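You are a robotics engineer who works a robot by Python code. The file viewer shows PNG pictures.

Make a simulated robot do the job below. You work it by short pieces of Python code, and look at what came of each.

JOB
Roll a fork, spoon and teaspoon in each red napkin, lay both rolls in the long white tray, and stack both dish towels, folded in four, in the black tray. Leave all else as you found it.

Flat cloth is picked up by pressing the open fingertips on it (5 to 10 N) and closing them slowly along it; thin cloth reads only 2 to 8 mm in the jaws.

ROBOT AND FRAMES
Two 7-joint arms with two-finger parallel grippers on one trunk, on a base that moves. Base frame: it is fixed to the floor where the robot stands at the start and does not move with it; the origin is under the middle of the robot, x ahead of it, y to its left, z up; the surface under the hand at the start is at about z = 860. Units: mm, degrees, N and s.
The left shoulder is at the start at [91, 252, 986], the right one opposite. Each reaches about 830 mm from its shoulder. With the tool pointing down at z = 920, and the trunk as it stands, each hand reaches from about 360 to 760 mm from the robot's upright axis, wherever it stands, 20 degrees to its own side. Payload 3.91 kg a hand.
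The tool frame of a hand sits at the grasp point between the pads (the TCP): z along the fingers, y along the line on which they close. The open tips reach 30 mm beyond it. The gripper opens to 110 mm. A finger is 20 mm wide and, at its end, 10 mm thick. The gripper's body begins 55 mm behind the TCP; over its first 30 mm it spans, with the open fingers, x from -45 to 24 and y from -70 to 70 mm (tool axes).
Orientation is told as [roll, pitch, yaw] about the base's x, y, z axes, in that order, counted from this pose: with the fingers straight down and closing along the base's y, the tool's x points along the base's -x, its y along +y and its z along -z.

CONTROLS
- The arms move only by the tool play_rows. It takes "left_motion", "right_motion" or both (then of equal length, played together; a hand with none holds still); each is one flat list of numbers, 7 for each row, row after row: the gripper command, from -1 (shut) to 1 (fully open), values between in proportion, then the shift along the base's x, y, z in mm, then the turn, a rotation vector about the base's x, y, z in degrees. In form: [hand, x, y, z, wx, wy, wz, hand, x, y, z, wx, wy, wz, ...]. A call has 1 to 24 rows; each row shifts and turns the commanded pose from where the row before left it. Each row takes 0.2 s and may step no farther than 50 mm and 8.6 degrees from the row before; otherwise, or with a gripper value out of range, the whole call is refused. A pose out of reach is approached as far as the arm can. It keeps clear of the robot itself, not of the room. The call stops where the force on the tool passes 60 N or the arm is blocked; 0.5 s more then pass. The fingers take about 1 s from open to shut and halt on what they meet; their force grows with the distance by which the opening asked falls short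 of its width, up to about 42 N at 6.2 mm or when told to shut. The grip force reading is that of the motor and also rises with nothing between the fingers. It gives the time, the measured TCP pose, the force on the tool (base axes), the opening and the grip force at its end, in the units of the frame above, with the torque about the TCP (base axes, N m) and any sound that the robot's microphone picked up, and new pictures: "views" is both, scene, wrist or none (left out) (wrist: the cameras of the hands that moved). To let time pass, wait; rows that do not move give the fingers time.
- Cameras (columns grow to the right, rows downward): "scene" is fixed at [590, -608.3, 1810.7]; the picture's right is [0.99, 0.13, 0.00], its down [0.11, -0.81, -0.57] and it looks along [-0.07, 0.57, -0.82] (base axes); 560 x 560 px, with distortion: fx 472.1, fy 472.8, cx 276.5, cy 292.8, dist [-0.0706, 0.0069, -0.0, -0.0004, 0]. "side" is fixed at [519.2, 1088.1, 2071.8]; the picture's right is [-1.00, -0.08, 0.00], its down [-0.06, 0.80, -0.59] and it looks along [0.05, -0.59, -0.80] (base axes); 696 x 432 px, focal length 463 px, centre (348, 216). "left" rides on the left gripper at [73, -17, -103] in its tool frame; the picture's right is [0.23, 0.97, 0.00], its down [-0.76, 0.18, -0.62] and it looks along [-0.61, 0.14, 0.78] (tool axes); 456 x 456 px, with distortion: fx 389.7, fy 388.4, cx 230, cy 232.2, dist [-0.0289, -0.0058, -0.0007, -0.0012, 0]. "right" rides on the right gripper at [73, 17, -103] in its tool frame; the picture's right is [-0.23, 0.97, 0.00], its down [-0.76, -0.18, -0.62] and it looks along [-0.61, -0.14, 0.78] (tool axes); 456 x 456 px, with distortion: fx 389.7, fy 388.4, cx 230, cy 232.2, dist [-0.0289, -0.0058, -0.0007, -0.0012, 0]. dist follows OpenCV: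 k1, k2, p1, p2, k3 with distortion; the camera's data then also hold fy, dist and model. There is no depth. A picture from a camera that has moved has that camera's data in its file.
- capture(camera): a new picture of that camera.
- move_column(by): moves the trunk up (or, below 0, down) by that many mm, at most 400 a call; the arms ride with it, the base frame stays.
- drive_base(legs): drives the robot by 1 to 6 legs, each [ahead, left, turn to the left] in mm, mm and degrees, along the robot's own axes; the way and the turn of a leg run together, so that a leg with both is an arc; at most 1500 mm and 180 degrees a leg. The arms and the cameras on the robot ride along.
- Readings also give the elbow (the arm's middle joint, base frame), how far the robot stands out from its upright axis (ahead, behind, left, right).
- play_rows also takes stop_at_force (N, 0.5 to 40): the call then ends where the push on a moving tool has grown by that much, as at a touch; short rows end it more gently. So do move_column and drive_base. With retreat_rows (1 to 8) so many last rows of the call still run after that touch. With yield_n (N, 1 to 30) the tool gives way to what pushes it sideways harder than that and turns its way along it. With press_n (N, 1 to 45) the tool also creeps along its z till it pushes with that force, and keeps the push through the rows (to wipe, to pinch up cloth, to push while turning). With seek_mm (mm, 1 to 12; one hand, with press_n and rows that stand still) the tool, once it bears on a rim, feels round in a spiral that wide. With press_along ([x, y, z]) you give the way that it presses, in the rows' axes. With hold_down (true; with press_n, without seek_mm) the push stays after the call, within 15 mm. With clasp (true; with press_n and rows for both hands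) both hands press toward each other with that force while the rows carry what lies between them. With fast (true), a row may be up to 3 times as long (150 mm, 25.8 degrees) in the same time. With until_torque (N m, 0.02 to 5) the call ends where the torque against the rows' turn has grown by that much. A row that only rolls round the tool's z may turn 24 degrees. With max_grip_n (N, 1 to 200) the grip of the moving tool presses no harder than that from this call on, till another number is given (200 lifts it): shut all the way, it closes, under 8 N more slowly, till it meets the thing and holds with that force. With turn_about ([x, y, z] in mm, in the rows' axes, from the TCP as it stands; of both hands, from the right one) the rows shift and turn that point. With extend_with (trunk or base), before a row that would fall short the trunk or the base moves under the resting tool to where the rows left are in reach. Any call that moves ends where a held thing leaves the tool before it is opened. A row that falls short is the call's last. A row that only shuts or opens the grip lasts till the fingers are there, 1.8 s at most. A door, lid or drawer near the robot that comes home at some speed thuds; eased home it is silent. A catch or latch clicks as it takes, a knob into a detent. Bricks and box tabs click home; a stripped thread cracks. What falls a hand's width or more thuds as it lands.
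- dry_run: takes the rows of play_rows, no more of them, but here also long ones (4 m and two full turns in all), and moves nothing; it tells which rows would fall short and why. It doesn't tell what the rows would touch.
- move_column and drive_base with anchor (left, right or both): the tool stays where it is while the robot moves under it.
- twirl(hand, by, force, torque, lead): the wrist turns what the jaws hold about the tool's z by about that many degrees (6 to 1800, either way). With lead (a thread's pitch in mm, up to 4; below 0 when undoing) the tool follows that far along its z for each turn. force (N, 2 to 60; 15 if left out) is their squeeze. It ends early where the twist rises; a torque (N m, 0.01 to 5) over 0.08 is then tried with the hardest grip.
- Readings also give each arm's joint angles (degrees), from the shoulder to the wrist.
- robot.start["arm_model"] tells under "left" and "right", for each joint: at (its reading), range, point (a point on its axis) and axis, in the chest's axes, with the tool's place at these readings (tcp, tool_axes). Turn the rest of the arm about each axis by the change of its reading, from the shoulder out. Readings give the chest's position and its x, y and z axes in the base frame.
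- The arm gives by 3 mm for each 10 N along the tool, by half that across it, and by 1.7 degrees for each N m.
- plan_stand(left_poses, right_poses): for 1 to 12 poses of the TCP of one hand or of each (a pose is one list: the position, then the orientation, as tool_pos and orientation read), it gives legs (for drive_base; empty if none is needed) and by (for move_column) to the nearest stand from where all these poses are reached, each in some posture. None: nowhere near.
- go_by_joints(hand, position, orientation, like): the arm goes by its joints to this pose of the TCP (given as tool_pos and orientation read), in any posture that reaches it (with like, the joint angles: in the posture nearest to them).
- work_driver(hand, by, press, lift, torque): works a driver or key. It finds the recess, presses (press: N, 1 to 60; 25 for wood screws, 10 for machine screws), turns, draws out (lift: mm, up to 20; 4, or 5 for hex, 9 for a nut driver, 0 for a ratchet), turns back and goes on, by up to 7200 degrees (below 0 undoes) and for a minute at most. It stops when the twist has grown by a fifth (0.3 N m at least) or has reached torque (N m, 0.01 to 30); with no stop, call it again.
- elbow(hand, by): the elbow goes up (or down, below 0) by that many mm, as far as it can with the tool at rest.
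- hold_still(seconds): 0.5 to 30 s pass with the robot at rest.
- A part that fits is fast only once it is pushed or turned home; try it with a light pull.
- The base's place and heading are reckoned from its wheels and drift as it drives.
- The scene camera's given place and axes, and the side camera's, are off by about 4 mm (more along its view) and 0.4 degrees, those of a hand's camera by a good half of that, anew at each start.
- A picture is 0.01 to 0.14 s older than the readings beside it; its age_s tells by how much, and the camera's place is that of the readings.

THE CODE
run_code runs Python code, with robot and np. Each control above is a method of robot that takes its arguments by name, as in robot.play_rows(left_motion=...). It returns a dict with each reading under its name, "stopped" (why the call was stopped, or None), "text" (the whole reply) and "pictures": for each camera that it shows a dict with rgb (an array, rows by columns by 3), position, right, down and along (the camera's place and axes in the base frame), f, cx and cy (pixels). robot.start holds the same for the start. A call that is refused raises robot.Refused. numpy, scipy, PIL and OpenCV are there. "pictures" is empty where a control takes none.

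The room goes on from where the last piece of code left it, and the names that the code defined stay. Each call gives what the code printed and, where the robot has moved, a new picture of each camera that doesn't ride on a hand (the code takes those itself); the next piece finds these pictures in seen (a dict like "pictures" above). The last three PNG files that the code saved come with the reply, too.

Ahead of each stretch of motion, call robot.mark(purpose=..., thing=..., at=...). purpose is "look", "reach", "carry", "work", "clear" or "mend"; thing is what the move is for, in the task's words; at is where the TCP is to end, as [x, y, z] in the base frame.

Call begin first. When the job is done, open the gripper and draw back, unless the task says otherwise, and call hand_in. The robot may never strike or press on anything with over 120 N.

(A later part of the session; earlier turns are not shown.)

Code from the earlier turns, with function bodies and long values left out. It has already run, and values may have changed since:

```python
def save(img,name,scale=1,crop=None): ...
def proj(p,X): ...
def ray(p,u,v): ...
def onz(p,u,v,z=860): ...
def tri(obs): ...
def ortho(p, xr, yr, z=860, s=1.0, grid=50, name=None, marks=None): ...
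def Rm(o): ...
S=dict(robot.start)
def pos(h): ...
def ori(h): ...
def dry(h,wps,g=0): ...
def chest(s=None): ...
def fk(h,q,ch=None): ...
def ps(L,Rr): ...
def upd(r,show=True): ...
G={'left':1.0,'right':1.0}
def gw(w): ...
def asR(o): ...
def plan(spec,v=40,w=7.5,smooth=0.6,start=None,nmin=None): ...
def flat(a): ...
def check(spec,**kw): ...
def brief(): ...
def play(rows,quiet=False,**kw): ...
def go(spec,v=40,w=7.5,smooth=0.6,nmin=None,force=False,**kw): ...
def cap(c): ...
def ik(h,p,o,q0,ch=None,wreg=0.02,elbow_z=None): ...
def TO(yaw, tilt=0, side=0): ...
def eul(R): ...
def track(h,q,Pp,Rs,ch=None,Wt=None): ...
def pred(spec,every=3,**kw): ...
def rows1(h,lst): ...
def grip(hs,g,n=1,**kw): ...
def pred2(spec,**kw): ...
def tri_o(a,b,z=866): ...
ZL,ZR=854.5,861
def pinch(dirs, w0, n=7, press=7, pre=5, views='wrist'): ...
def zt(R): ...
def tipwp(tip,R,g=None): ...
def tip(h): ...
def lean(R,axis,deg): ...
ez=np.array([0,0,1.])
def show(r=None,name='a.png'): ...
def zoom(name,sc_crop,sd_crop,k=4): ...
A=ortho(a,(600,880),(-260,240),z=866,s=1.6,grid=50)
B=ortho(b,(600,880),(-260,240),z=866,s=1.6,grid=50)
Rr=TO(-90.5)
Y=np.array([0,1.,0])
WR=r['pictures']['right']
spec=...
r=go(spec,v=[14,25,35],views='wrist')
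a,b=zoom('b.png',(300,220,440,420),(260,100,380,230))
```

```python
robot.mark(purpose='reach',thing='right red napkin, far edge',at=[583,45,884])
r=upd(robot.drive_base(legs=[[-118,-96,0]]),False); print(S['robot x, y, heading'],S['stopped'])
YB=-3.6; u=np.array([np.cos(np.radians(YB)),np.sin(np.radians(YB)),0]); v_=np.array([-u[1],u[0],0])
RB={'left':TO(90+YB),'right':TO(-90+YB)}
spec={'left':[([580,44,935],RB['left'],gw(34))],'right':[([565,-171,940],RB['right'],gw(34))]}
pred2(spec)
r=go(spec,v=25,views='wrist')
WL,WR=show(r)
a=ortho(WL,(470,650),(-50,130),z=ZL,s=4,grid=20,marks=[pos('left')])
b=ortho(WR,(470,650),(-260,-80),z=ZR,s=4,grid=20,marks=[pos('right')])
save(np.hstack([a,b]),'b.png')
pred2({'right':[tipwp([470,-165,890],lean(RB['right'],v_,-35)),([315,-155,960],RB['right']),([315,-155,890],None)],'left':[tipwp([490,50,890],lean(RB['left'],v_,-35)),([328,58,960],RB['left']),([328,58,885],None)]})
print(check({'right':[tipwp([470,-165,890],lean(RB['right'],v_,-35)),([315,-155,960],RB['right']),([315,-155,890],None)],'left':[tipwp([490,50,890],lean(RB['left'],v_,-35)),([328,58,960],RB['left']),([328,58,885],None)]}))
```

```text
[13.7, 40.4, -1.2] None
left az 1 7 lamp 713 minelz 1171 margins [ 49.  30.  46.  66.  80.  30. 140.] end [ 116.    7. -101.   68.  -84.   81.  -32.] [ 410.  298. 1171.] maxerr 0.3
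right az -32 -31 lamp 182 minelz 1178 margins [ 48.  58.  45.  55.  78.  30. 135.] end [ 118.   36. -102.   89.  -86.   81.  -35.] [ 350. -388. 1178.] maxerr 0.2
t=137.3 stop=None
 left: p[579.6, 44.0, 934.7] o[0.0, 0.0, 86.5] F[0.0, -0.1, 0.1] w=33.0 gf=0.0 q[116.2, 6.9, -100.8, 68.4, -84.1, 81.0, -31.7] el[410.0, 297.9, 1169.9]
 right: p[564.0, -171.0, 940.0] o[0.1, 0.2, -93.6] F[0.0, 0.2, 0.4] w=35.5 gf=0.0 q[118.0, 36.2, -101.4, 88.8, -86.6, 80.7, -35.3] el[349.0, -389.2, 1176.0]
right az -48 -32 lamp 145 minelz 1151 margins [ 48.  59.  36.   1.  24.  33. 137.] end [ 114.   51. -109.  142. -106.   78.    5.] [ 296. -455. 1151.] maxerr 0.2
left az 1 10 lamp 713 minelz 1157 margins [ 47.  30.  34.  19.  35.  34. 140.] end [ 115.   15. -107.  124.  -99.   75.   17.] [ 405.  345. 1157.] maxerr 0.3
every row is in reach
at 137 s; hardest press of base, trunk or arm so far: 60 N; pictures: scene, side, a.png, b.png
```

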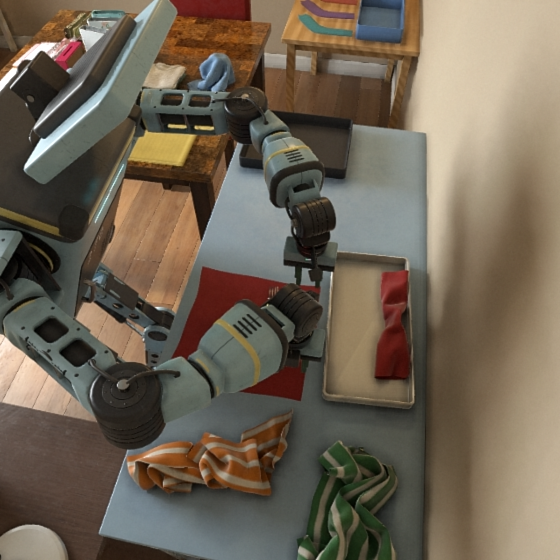

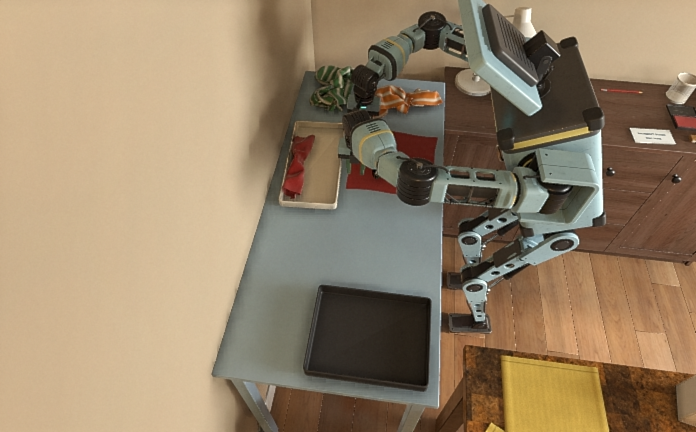

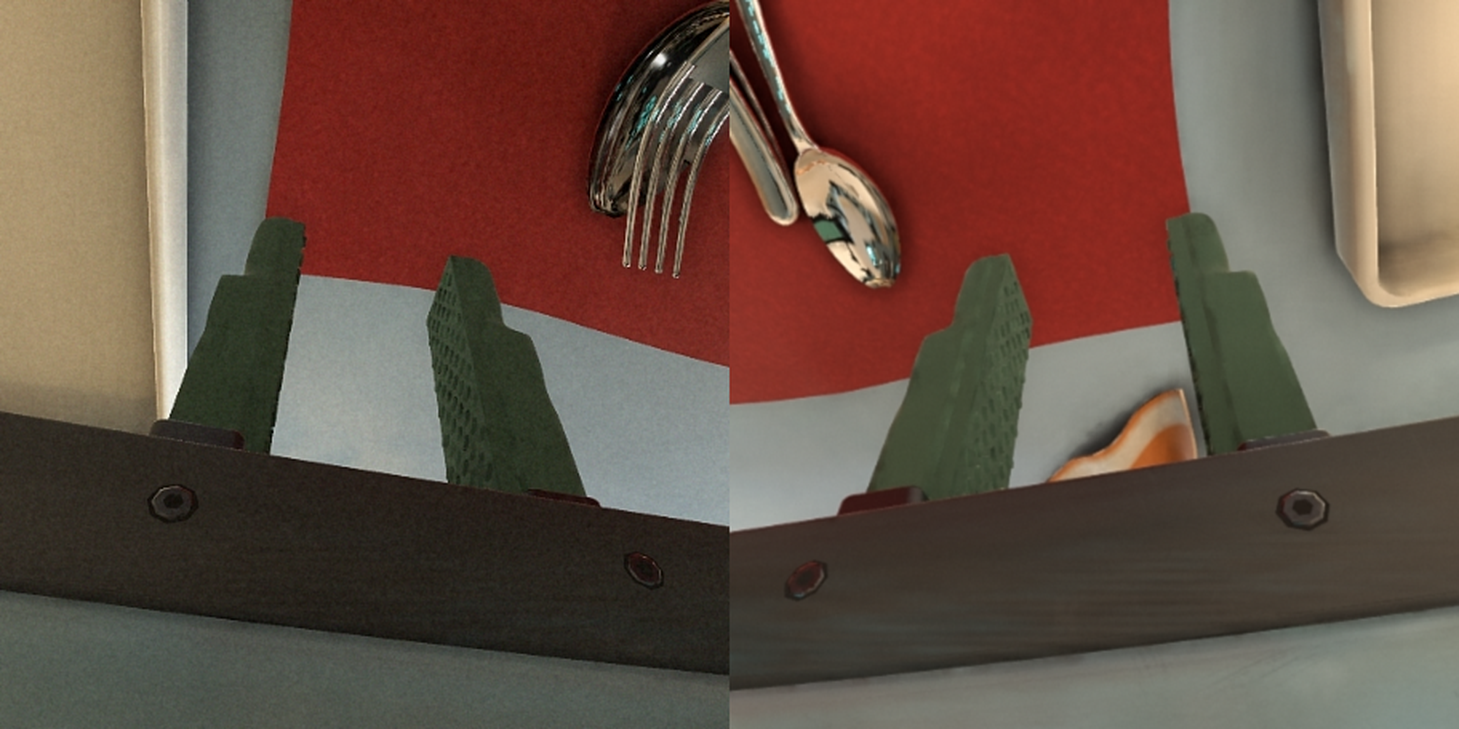

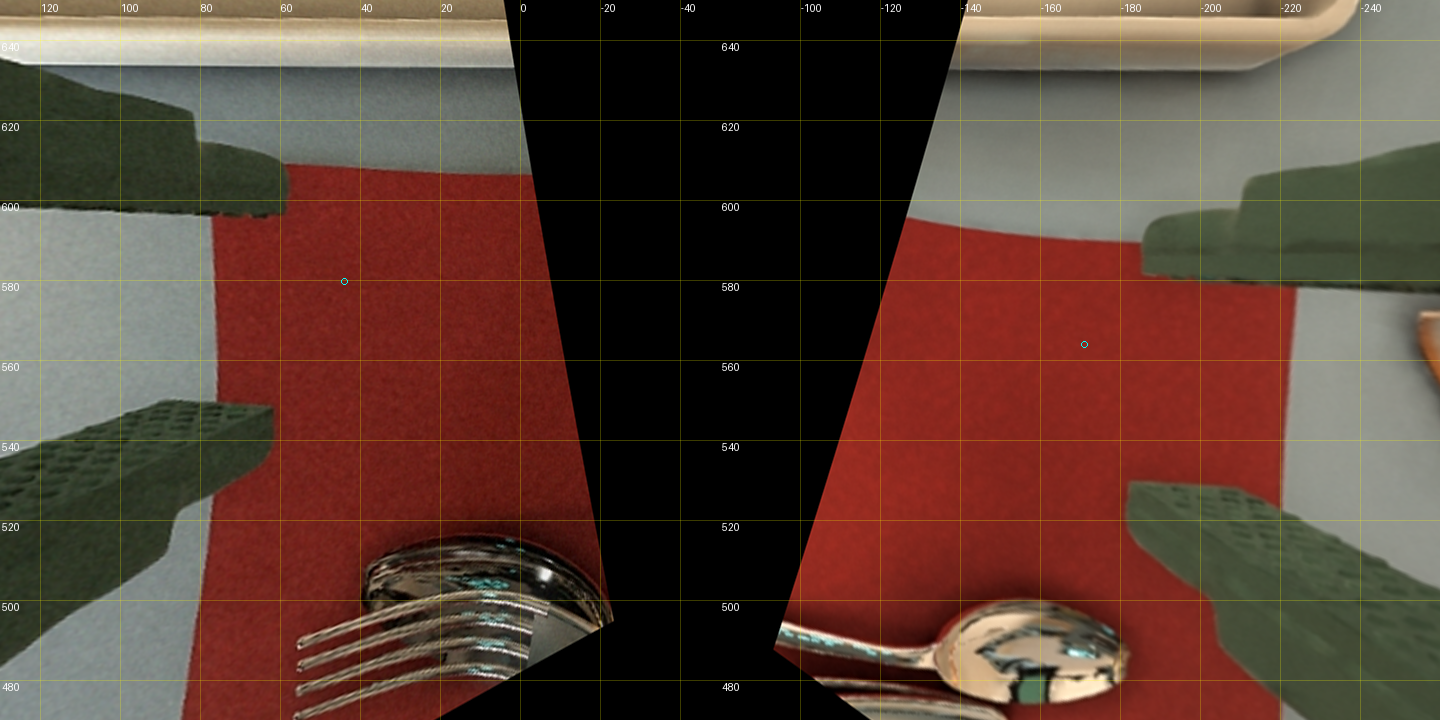

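```python
spec={'left':[([585,45,903],None),([585,45,888],None)],
      'right':[([566.5,-170,909],None),([566.5,-170,895],None)]}
r=go(spec,v=[25,12],smooth=0,quiet=True)
robot.mark(purpose='work',thing='right red napkin, far edge over the cutlery',at=[478,50,918])
def pinch(dirs,w0,n=7,press=7,pre=4,views='wrist'):
    rows={}
    for h,d in dirs.items():
        d=np.array(d,float); L=[[gw(w0),0,0,0,0,0,0]]*pre
        for i in range(1,n+1): L.append([gw(w0*(1-i/n)) if i<n-1 else -1,*(d/n),0,0,0])
        L+=[[-1,0,0,0,0,0,0]]*2
        rows[h]=np.array(L,float)
    return play(rows,press_n=press,views=views)
r=pinch({'left':-14*u,'right':-14*u},34)
show(r,'c.png')
if all(0.8<S[h+'_gripper_width']<8 for h in G):
    T0={h:tip(h) for h in G}
    path=[(-5,18,-4),(-20,37,-10),(-42,47,-17),(-64,46,-24),(-80,40,-30)]
    spec={h:[tipwp(T0[h]+d*u+z*ez,lean(RB[h],v_,a)) for d,z,a in path] for h in G}
    pred2(spec)
    r=go(spec,v=14,views='wrist')
    WL,WR=show(r)
    a=ortho(WL,(420,600),(-50,130),z=ZL+12,s=4,grid=20,marks=[tip('left')])
    b=ortho(WR,(420,600),(-260,-80),z=ZR+8,s=4,grid=20,marks=[tip('right')])
    save(np.hstack([a,b]),'b.png')
```

```text
{'left_mean force': [1.6, -1.27, 6.45], 'right_mean force': [1.94, 0.86, 7.5]}
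t=141.4 stop=None
 left: p[571.2, 44.5, 885.0] o[-0.5, 0.2, 86.5] F[1.9, -0.8, 7.3] w=2.0 gf=22.4 q[111.9, 7.2, -102.9, 69.6, -87.8, 76.4, -30.2] el[409.0, 298.8, 1142.7]
 right: p[554.1, -168.7, 892.1] o[0.2, 0.2, -93.6] F[1.8, 0.9, 7.0] w=2.0 gf=21.7 q[113.3, 36.2, -102.8, 89.8, -90.7, 76.5, -33.6] el[348.9, -389.2, 1152.1]
left az 1 9 lamp 713 minelz 1143 margins [ 49.  30.  36.  29.  41.  39. 142.] end [ 121.   15. -111.  115. -123.   76.   16.] [ 403.  345. 1193.] maxerr 0.0
right az -45 -32 lamp 151 minelz 1153 margins [ 51.  59.  39.  11.  34.  38. 138.] end [ 117.   49. -108.  133. -130.   77.    4.] [ 300. -450. 1166.] maxerr 0.3
t=144.0 stop=None
 left: p[476.5, 50.9, 916.5] o[-29.6, -0.1, 86.3] F[0.1, -1.7, 1.1] w=2.0 gf=21.8 q[121.3, 14.7, -111.7, 114.9, -122.6, 75.3, 16.2] el[403.9, 343.8, 1191.9]
 right: p[458.4, -163.1, 924.0] o[30.0, -0.2, -93.7] F[0.3, 2.8, -0.8] w=2.0 gf=21.6 q[116.5, 49.3, -108.3, 133.1, -131.1, 77.6, 4.3] el[301.0, -449.0, 1162.9]
at 144 s; hardest press of base, trunk or arm so far: 60 N; pictures: scene, side, c.png, a.png, b.png
```

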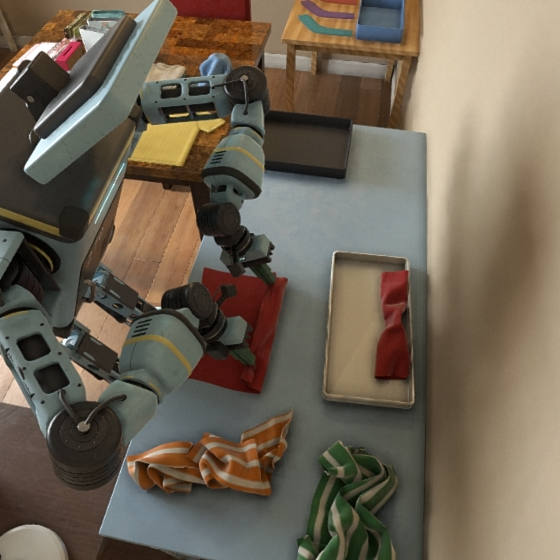

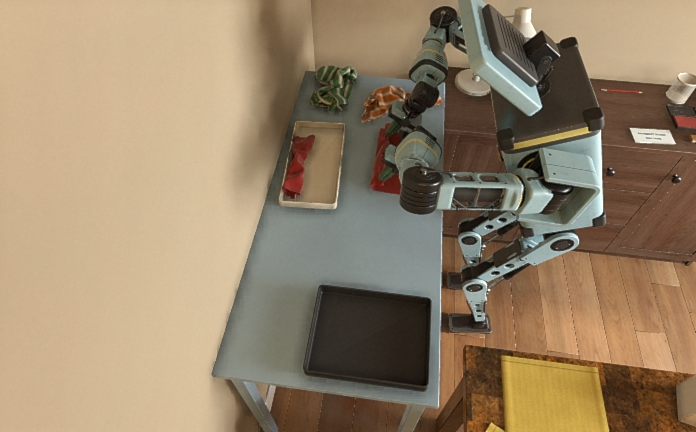

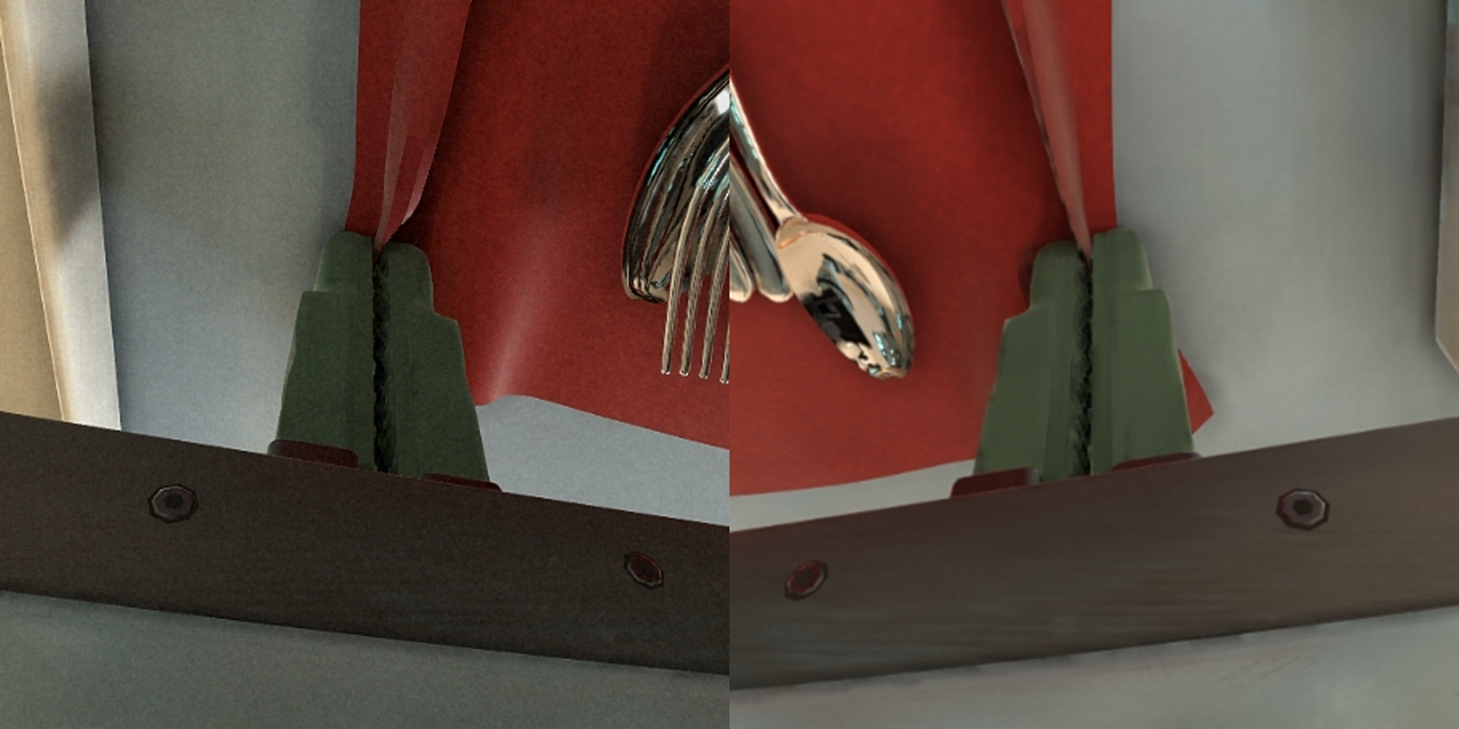

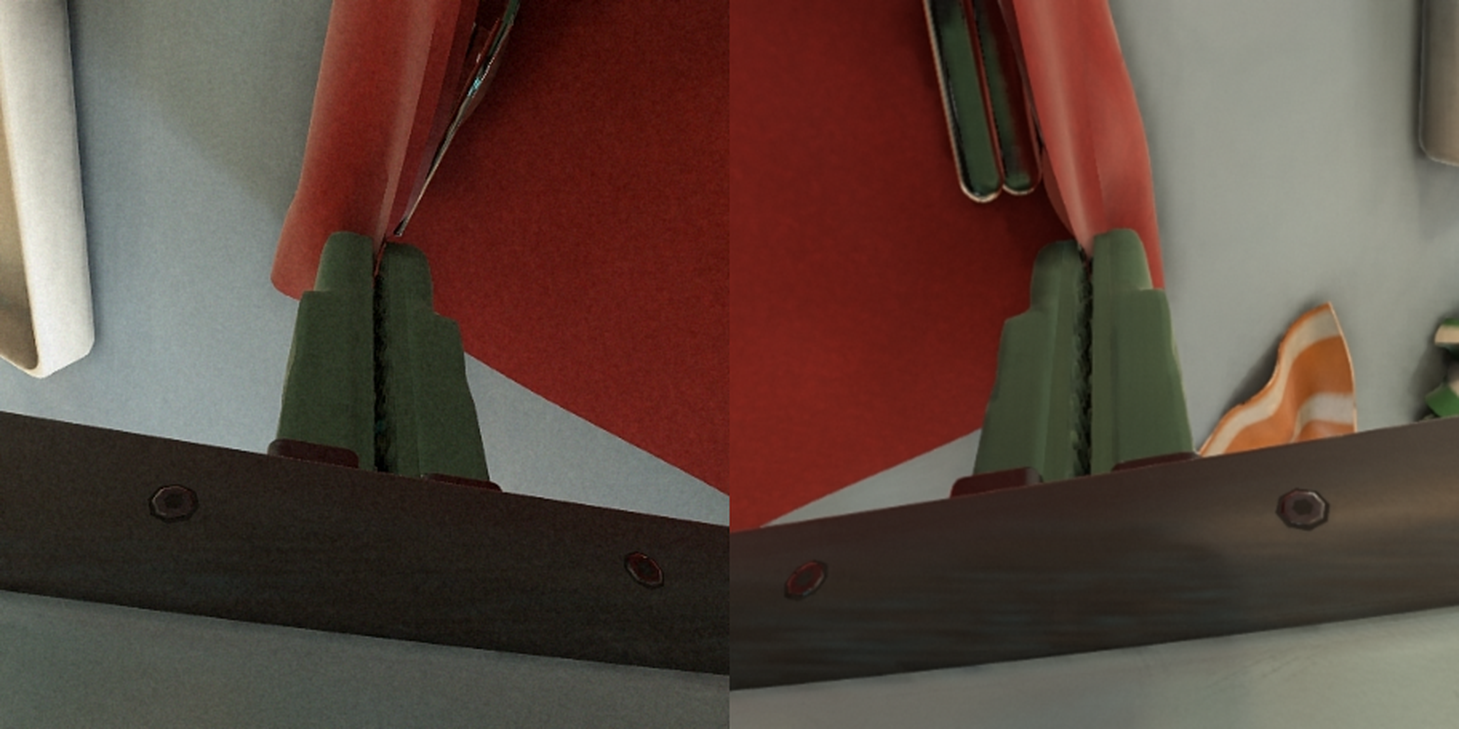

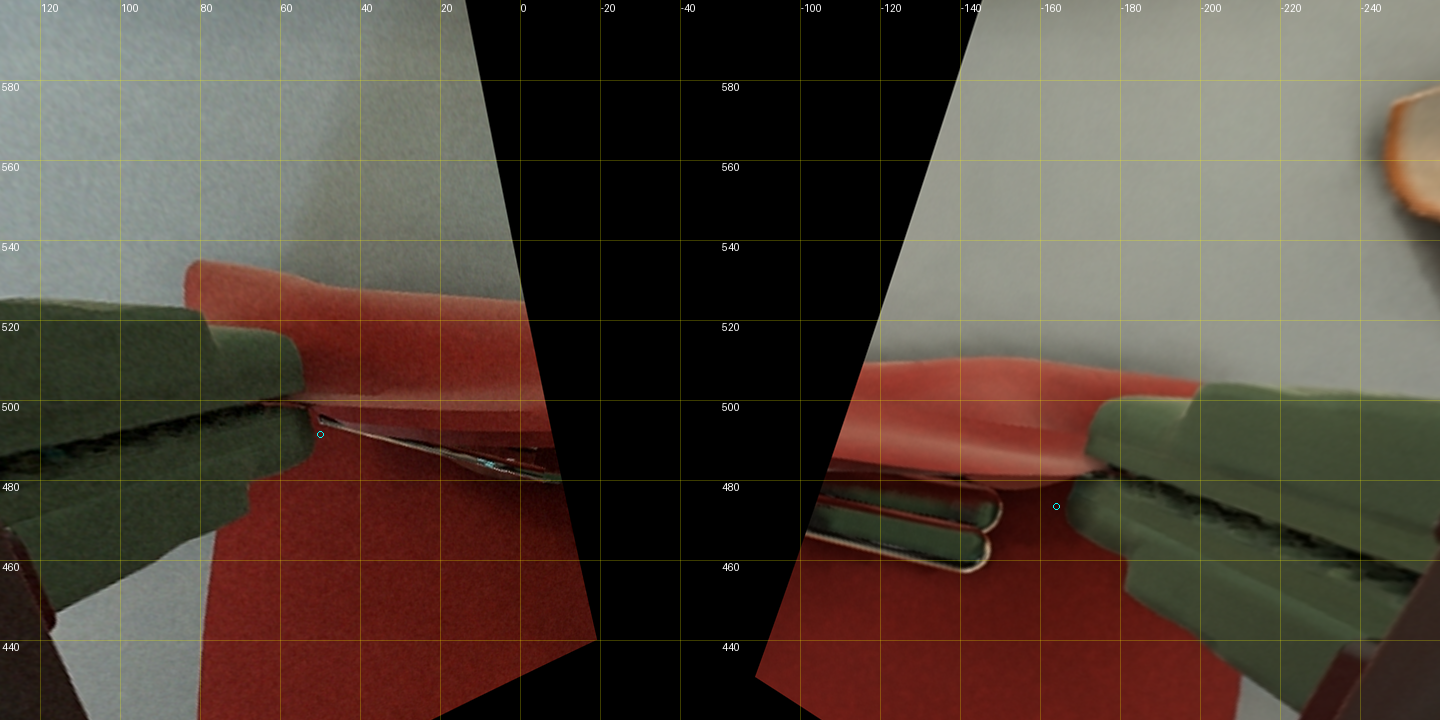

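```python
spec={'left':[tipwp(T0['left']-91*u+33*ez,lean(RB['left'],v_,-31))],'right':[tipwp(T0['right']-93*u+23*ez,lean(RB['right'],v_,-31))]}
r=go(spec,v=9,quiet=True)
r=play({h:np.array([[gw(12),0,0,0,0,0,0],[gw(20),0,0,0,0,0,0]]) for h in G},quiet=True)
robot.mark(purpose='reach',thing='right red napkin, near edge',at=[328,58,885])
spec={'left':[tipwp(T0['left']+d*u+z*ez,lean(RB['left'],v_,a),gw(w)) for d,z,a,w in [(-116,42,-24,22),(-170,70,-10,30),(-238,66,0,34)]],
      'right':[tipwp(T0['right']+d*u+z*ez,lean(RB['right'],v_,a),gw(w)) for d,z,a,w in [(-118,36,-24,22),(-170,70,-10,30),(-232,66,0,34)]]}
pred2(spec)
r=go(spec,v=[14,30,30],views='wrist')
WL,WR=show(r); zoom('b.png',(160,250,340,410),(330,110,460,220));
a=ortho(WL,(270,450),(-40,140),z=ZL,s=4,grid=20,marks=[tip('left')])
b=ortho(WR,(270,450),(-240,-60),z=ZR,s=4,grid=20,marks=[tip('right')])
save(np.hstack([a,b]),'c.png')
```

```text
{'left_mean force': [0.4, 0.04, 1.18], 'right_mean force': [-0.03, 1.2, -0.57]}
left az 9 11 lamp 713 minelz 1190 margins [ 47.  37.  35.  19.  39.  36. 153.] end [ 121.   17. -101.  125.  -89.   79.   15.] [ 402.  355. 1199.] maxerr 0.2
right az -48 -46 lamp 145 minelz 1154 margins [ 48.  73.  38.   1.  29.  32. 165.] end [ 122.   52. -101.  143.  -92.   83.    3.] [ 290. -459. 1187.] maxerr 0.3
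t=148.1 stop=None
 left: p[333.4, 59.4, 951.2] o[-0.4, -0.2, 86.7] F[0.3, -0.2, 0.0] w=34.0 gf=0.0 q[121.2, 16.7, -100.6, 125.4, -89.7, 79.3, 15.8] el[402.1, 353.9, 1199.0]
 right: p[322.7, -153.8, 958.4] o[0.2, -0.3, -93.6] F[0.1, -0.1, 0.0] w=34.0 gf=0.0 q[121.0, 51.5, -101.1, 142.7, -92.0, 83.4, 3.4] el[291.0, -458.0, 1186.1]
at 148 s; hardest press of base, trunk or arm so far: 60 N; pictures: scene, side, a.png, b.png, c.png
```

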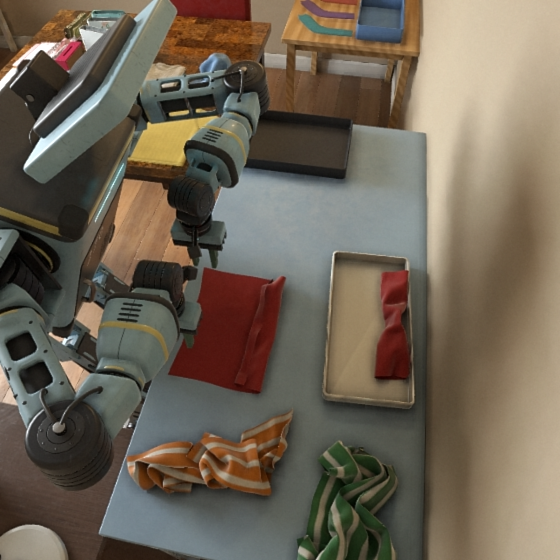

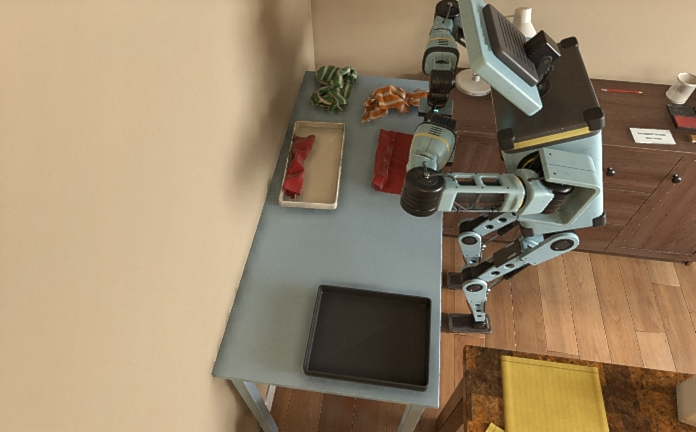

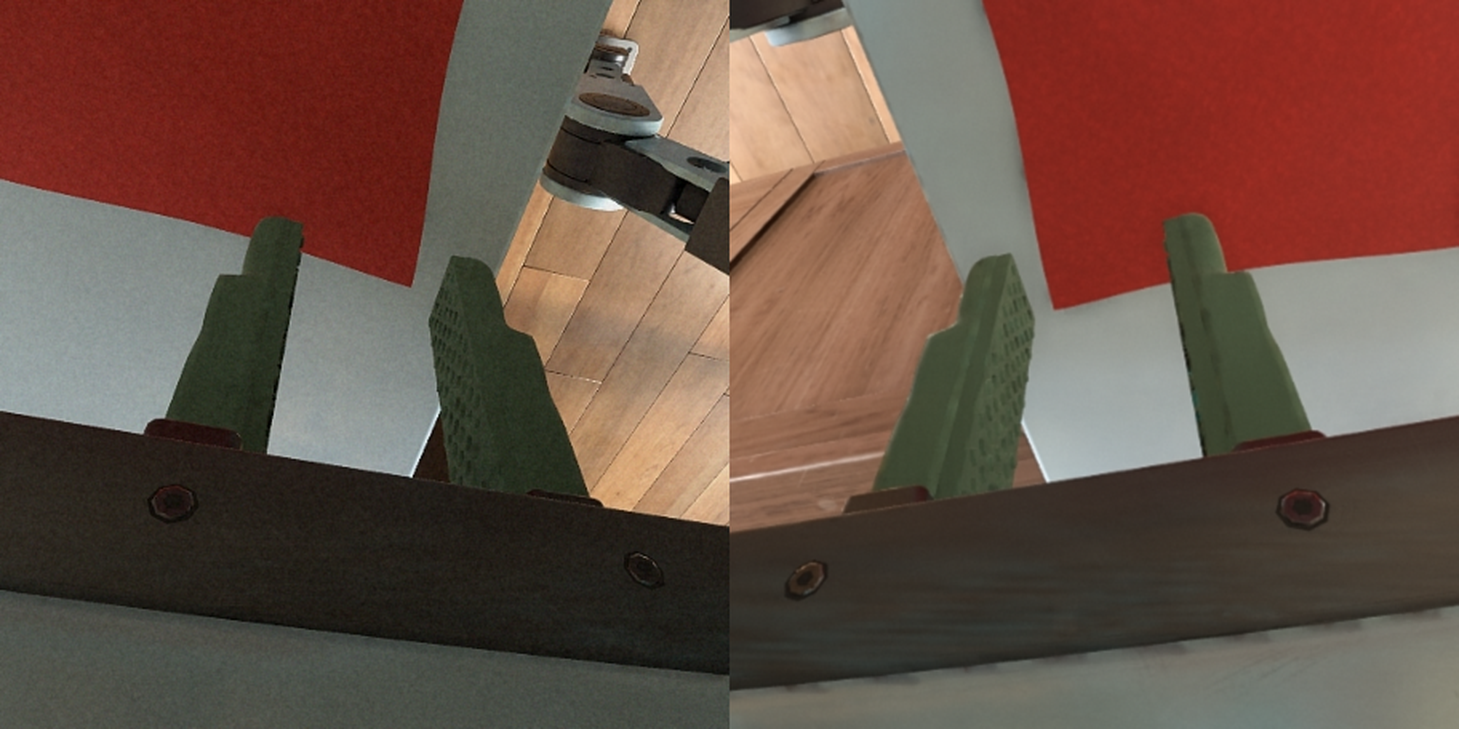

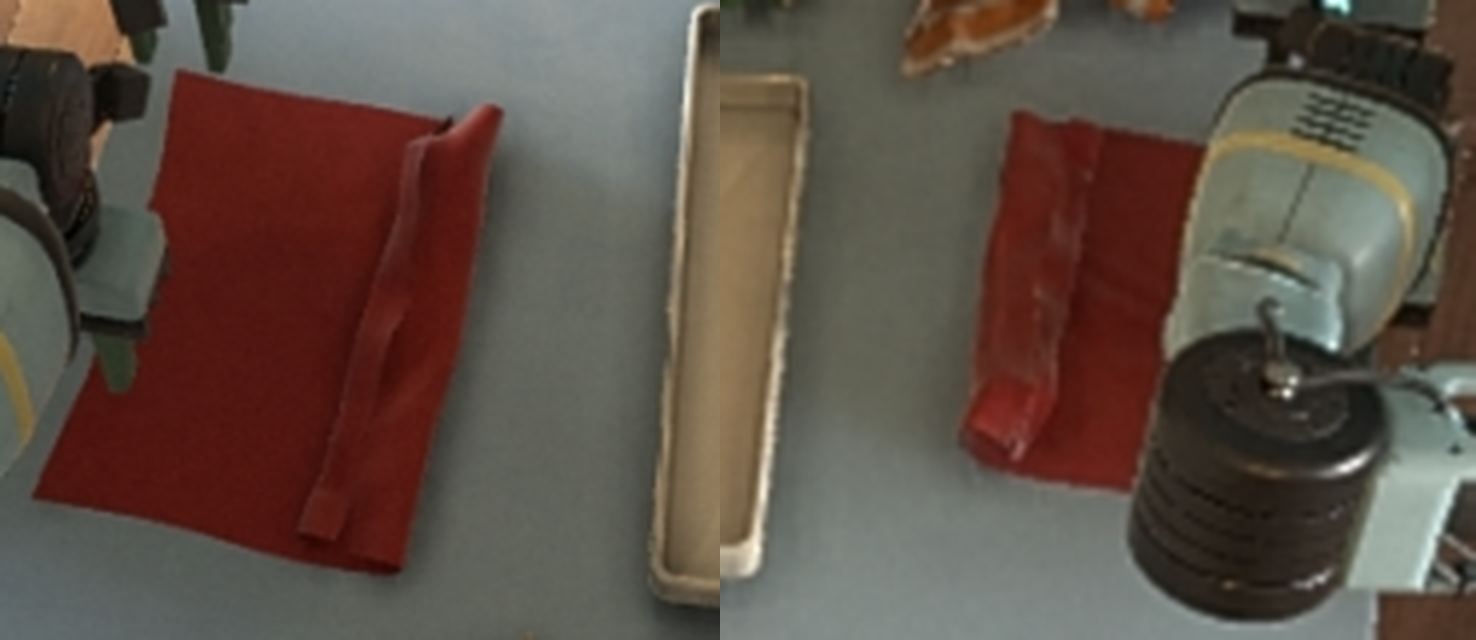

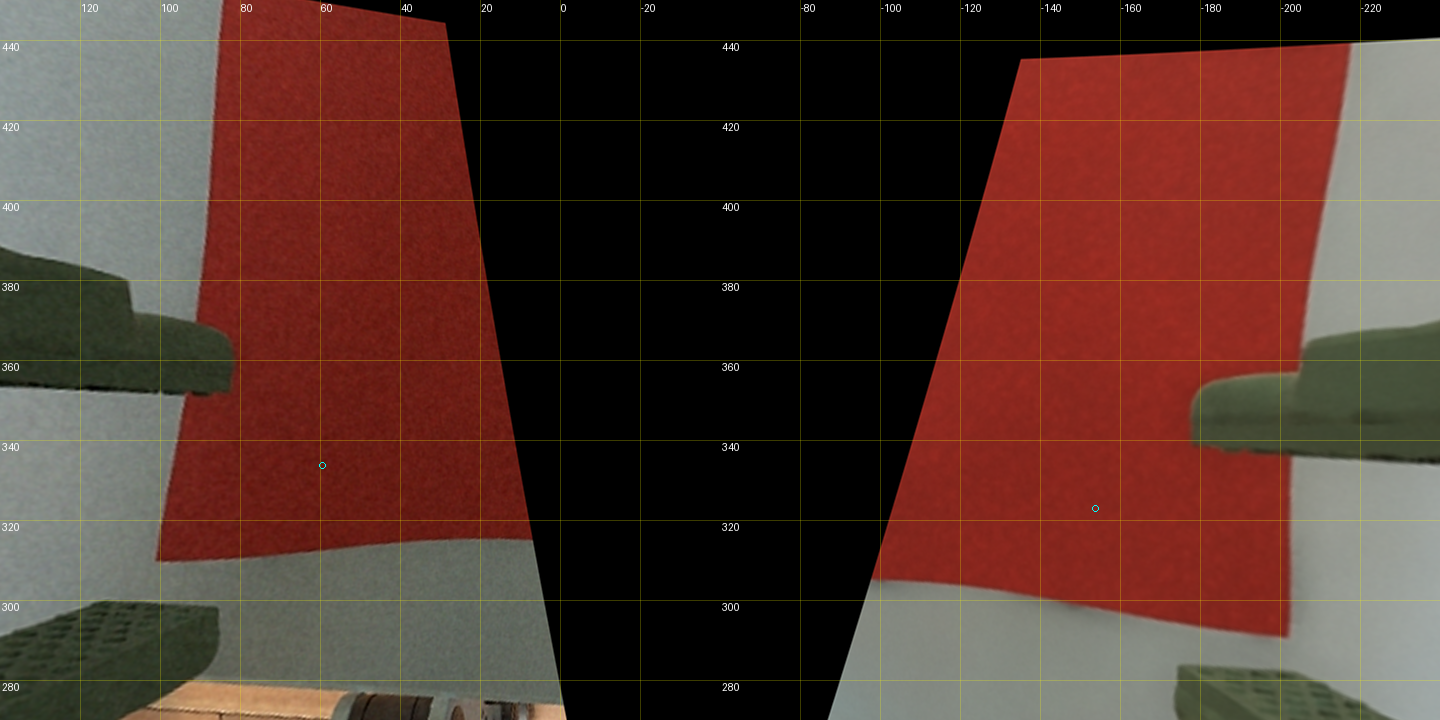

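```python
spec={'left':[([335.5,56,905],RB['left']),([335.5,56,888],None)],
      'right':[([321.5,-156,912],RB['right']),([321.5,-156,895],None)]}
r=go(spec,v=[28,12],smooth=0,quiet=True)
robot.mark(purpose='work',thing='right red napkin, wrap round the cutlery',at=[589,41,899])
r=pinch({'left':14*u,'right':14*u},34)
show(r,'c.png')
if all(0.8<S[h+'_gripper_width']<8 for h in G):
    T0={h:tip(h) for h in G}
    path=[(8,35,1),(32,72,3),(72,102,5),(120,112,8),(165,100,10),(200,72,11),(222,42,11),(231,18,11)]
    spec={h:[tipwp(T0[h]+d*u+z*ez,lean(RB[h],v_,a)) for d,z,a in path] for h in G}
    pred2(spec)
    r=go(spec,v=20,views='wrist')
    WL,WR=show(r)
    a=ortho(WL,(430,610),(-50,130),z=ZL+8,s=4,grid=20,marks=[tip('left')])
    b=ortho(WR,(430,610),(-260,-80),z=ZR+8,s=4,grid=20,marks=[tip('right')])
    save(np.hstack([a,b]),'b.png')
```

```text
{'left_mean force': [-1.99, -0.66, 6.75], 'right_mean force': [-1.43, 1.38, 7.19]}
t=152.5 stop=None
 left: p[348.4, 54.9, 886.2] o[0.4, 0.4, 86.4] F[-1.5, -0.6, 5.2] w=2.0 gf=16.6 q[114.3, 15.7, -106.5, 119.8, -97.9, 75.2, 12.5] el[405.0, 349.1, 1156.1]
 right: p[333.5, -156.3, 891.2] o[-0.3, 0.3, -93.4] F[-1.7, 1.5, 8.7] w=2.0 gf=23.8 q[113.2, 50.8, -107.6, 138.0, -103.9, 78.0, 1.1] el[295.3, -454.9, 1150.9]
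left az -7 11 lamp 709 minelz 1139 margins [ 48.  22.  41.  24.  66.  25. 128.] end [ 111.   -1. -100.   49.  -78.   88.  -44.] [ 406.  254. 1139.] maxerr 0.2
right az -47 -26 lamp 146 minelz 1151 margins [ 46.  53.  39.   6.  60.  24. 128.] end [ 113.   30. -101.   75.  -80.   86.  -44.] [ 366. -358. 1153.] maxerr 0.2
t=156.7 stop=None
 left: p[585.1, 39.8, 900.7] o[10.9, -0.4, 86.1] F[-0.2, -1.2, -0.6] w=2.0 gf=16.6 q[109.7, -0.9, -98.3, 48.7, -80.2, 88.8, -43.8] el[406.1, 252.0, 1135.0]
 right: p[570.2, -171.6, 905.7] o[-10.8, -0.1, -94.0] F[0.0, 0.6, 0.3] w=2.0 gf=23.7 q[112.3, 30.3, -100.0, 74.7, -80.7, 86.5, -43.6] el[366.1, -359.0, 1149.9]
at 157 s; hardest press of base, trunk or arm so far: 60 N; pictures: scene, side, c.png, a.png, b.png
```

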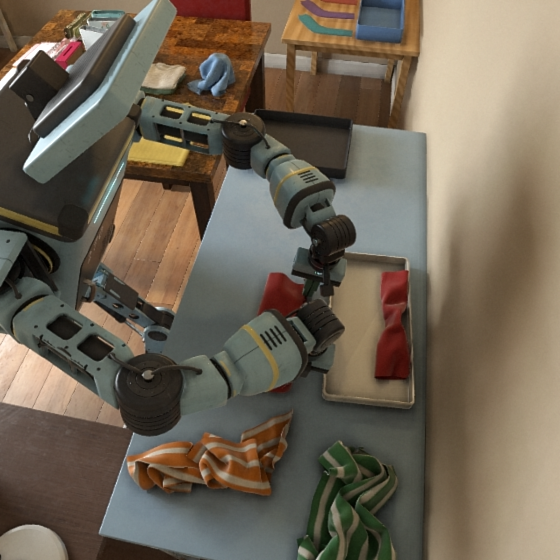

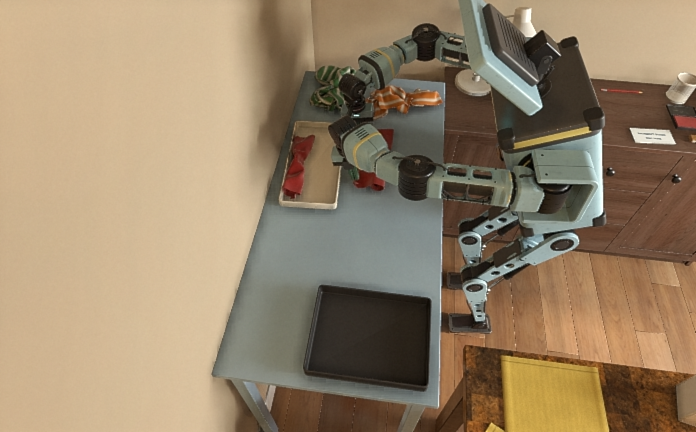

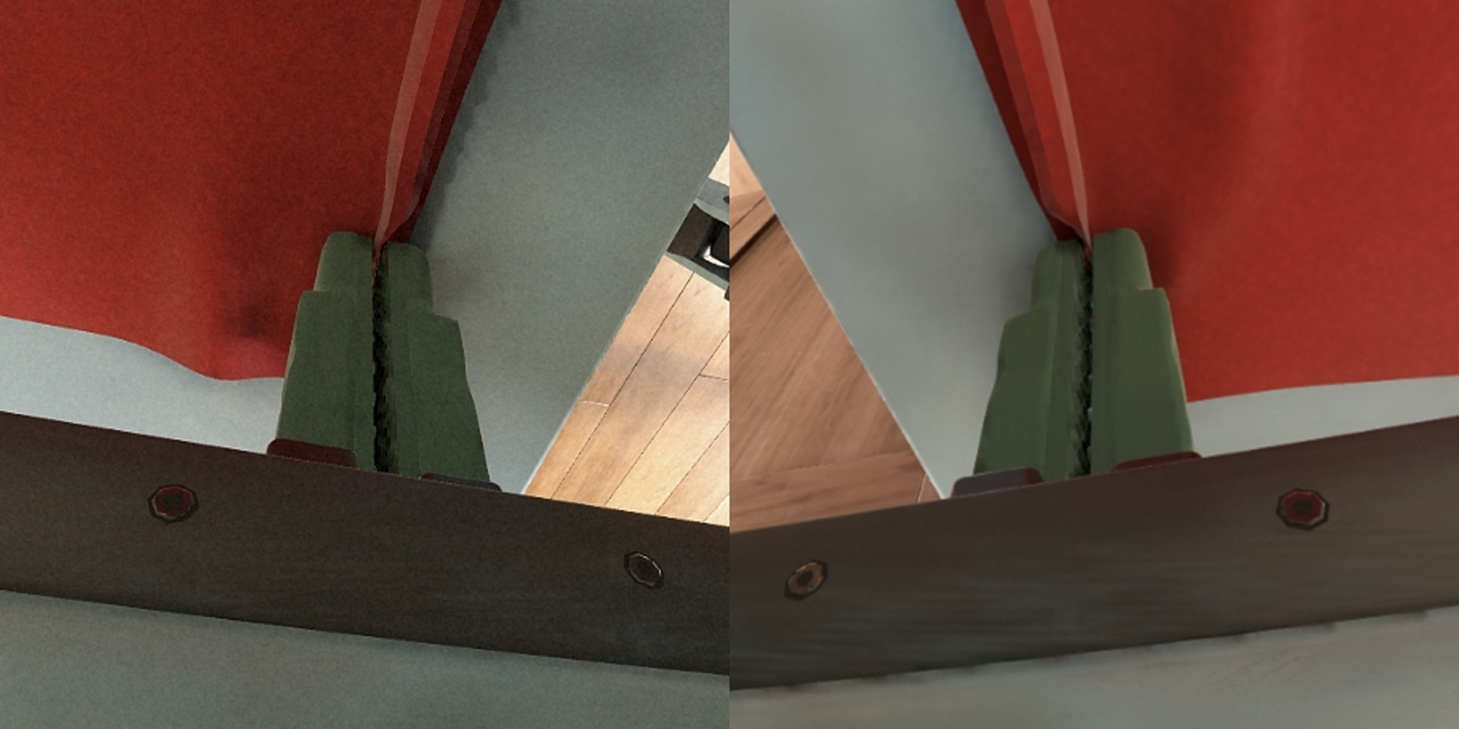

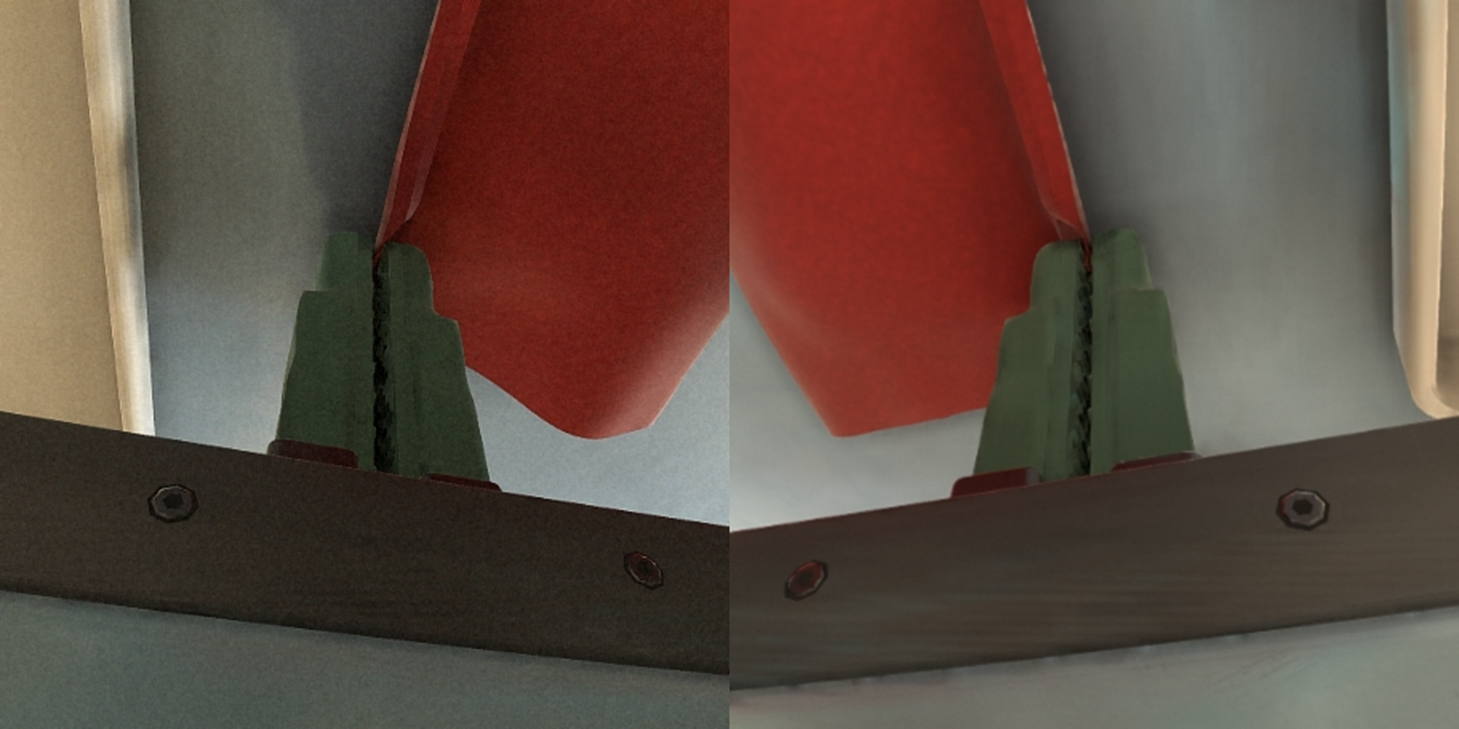

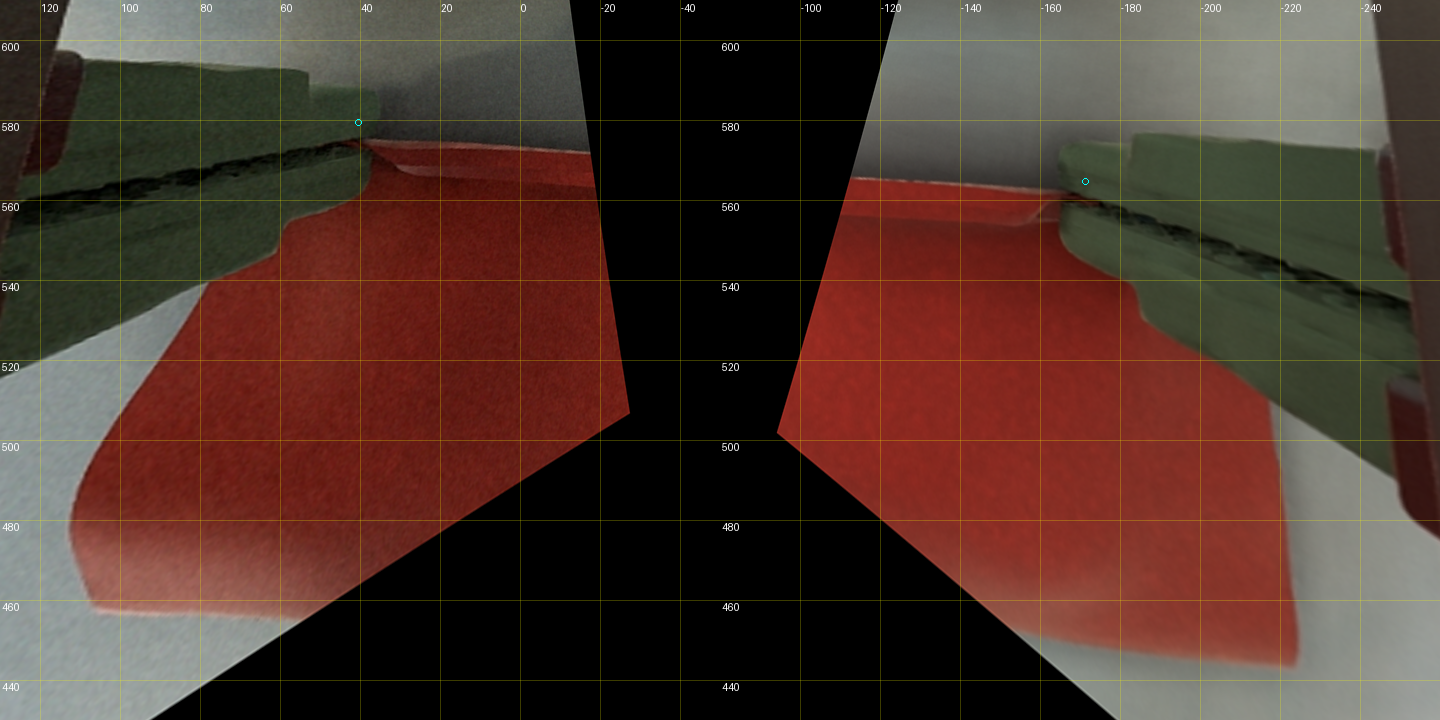

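```python
spec={'left':[tipwp(T0['left']+239*u+11*ez,lean(RB['left'],v_,9))],'right':[tipwp(T0['right']+236*u+11*ez,lean(RB['right'],v_,11))]}
r=go(spec,v=8,quiet=True)
r=play({h:np.array([[gw(12),0,0,0,0,0,0],[gw(20),0,0,0,0,0,0]]) for h in G},quiet=True)
robot.mark(purpose='reach',thing='right napkin roll',at=[492,-62,896])
spec={'left':[tipwp(T0['left']+247*u+28*ez,lean(RB['left'],v_,5),gw(22)),tipwp(T0['left']+235*u+75*ez,RB['left'],gw(28)),([540,250,1000],RB['left'],gw(34))],
      'right':[tipwp(T0['right']+252*u+26*ez,lean(RB['right'],v_,9),gw(22)),tipwp(T0['right']+240*u+70*ez,lean(RB['right'],v_,4),gw(40)),([495,-62,985],RB['right'],gw(76))]}
r=go(spec,v=[12,25,38],views='wrist')
WL,WR=show(r); a,b=zoom('b.png',(200,250,340,410),(330,110,440,220));
A=ortho(WR,(420,620),(-230,-20),z=ZR+6,s=3,grid=20,marks=[tip('right')])
B=ortho(b,(420,620),(-240,110),z=868,s=3,grid=20); save(np.hstack([A,B]),'c.png')
```

```text
{'left_mean force': [-0.24, -0.41, -0.43], 'right_mean force': [-0.21, 0.15, 0.04]}
t=161.8 stop=None
 left: p[539.1, 250.2, 999.8] o[0.0, 0.1, 86.2] F[-0.1, 0.1, -0.2] w=33.0 gf=0.0 q[124.0, 42.0, -99.3, 97.8, -83.0, 86.3, -37.8] el[343.1, 487.9, 1204.9]
 right: p[494.7, -61.4, 985.1] o[-0.1, 0.3, -93.6] F[0.2, 0.2, 0.4] w=76.0 gf=0.1 q[121.5, 27.4, -97.6, 100.9, -84.0, 84.5, -14.7] el[371.1, -344.0, 1200.1]
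at 162 s; hardest press of base, trunk or arm so far: 60 N; pictures: scene, side, a.png, b.png, c.png
```

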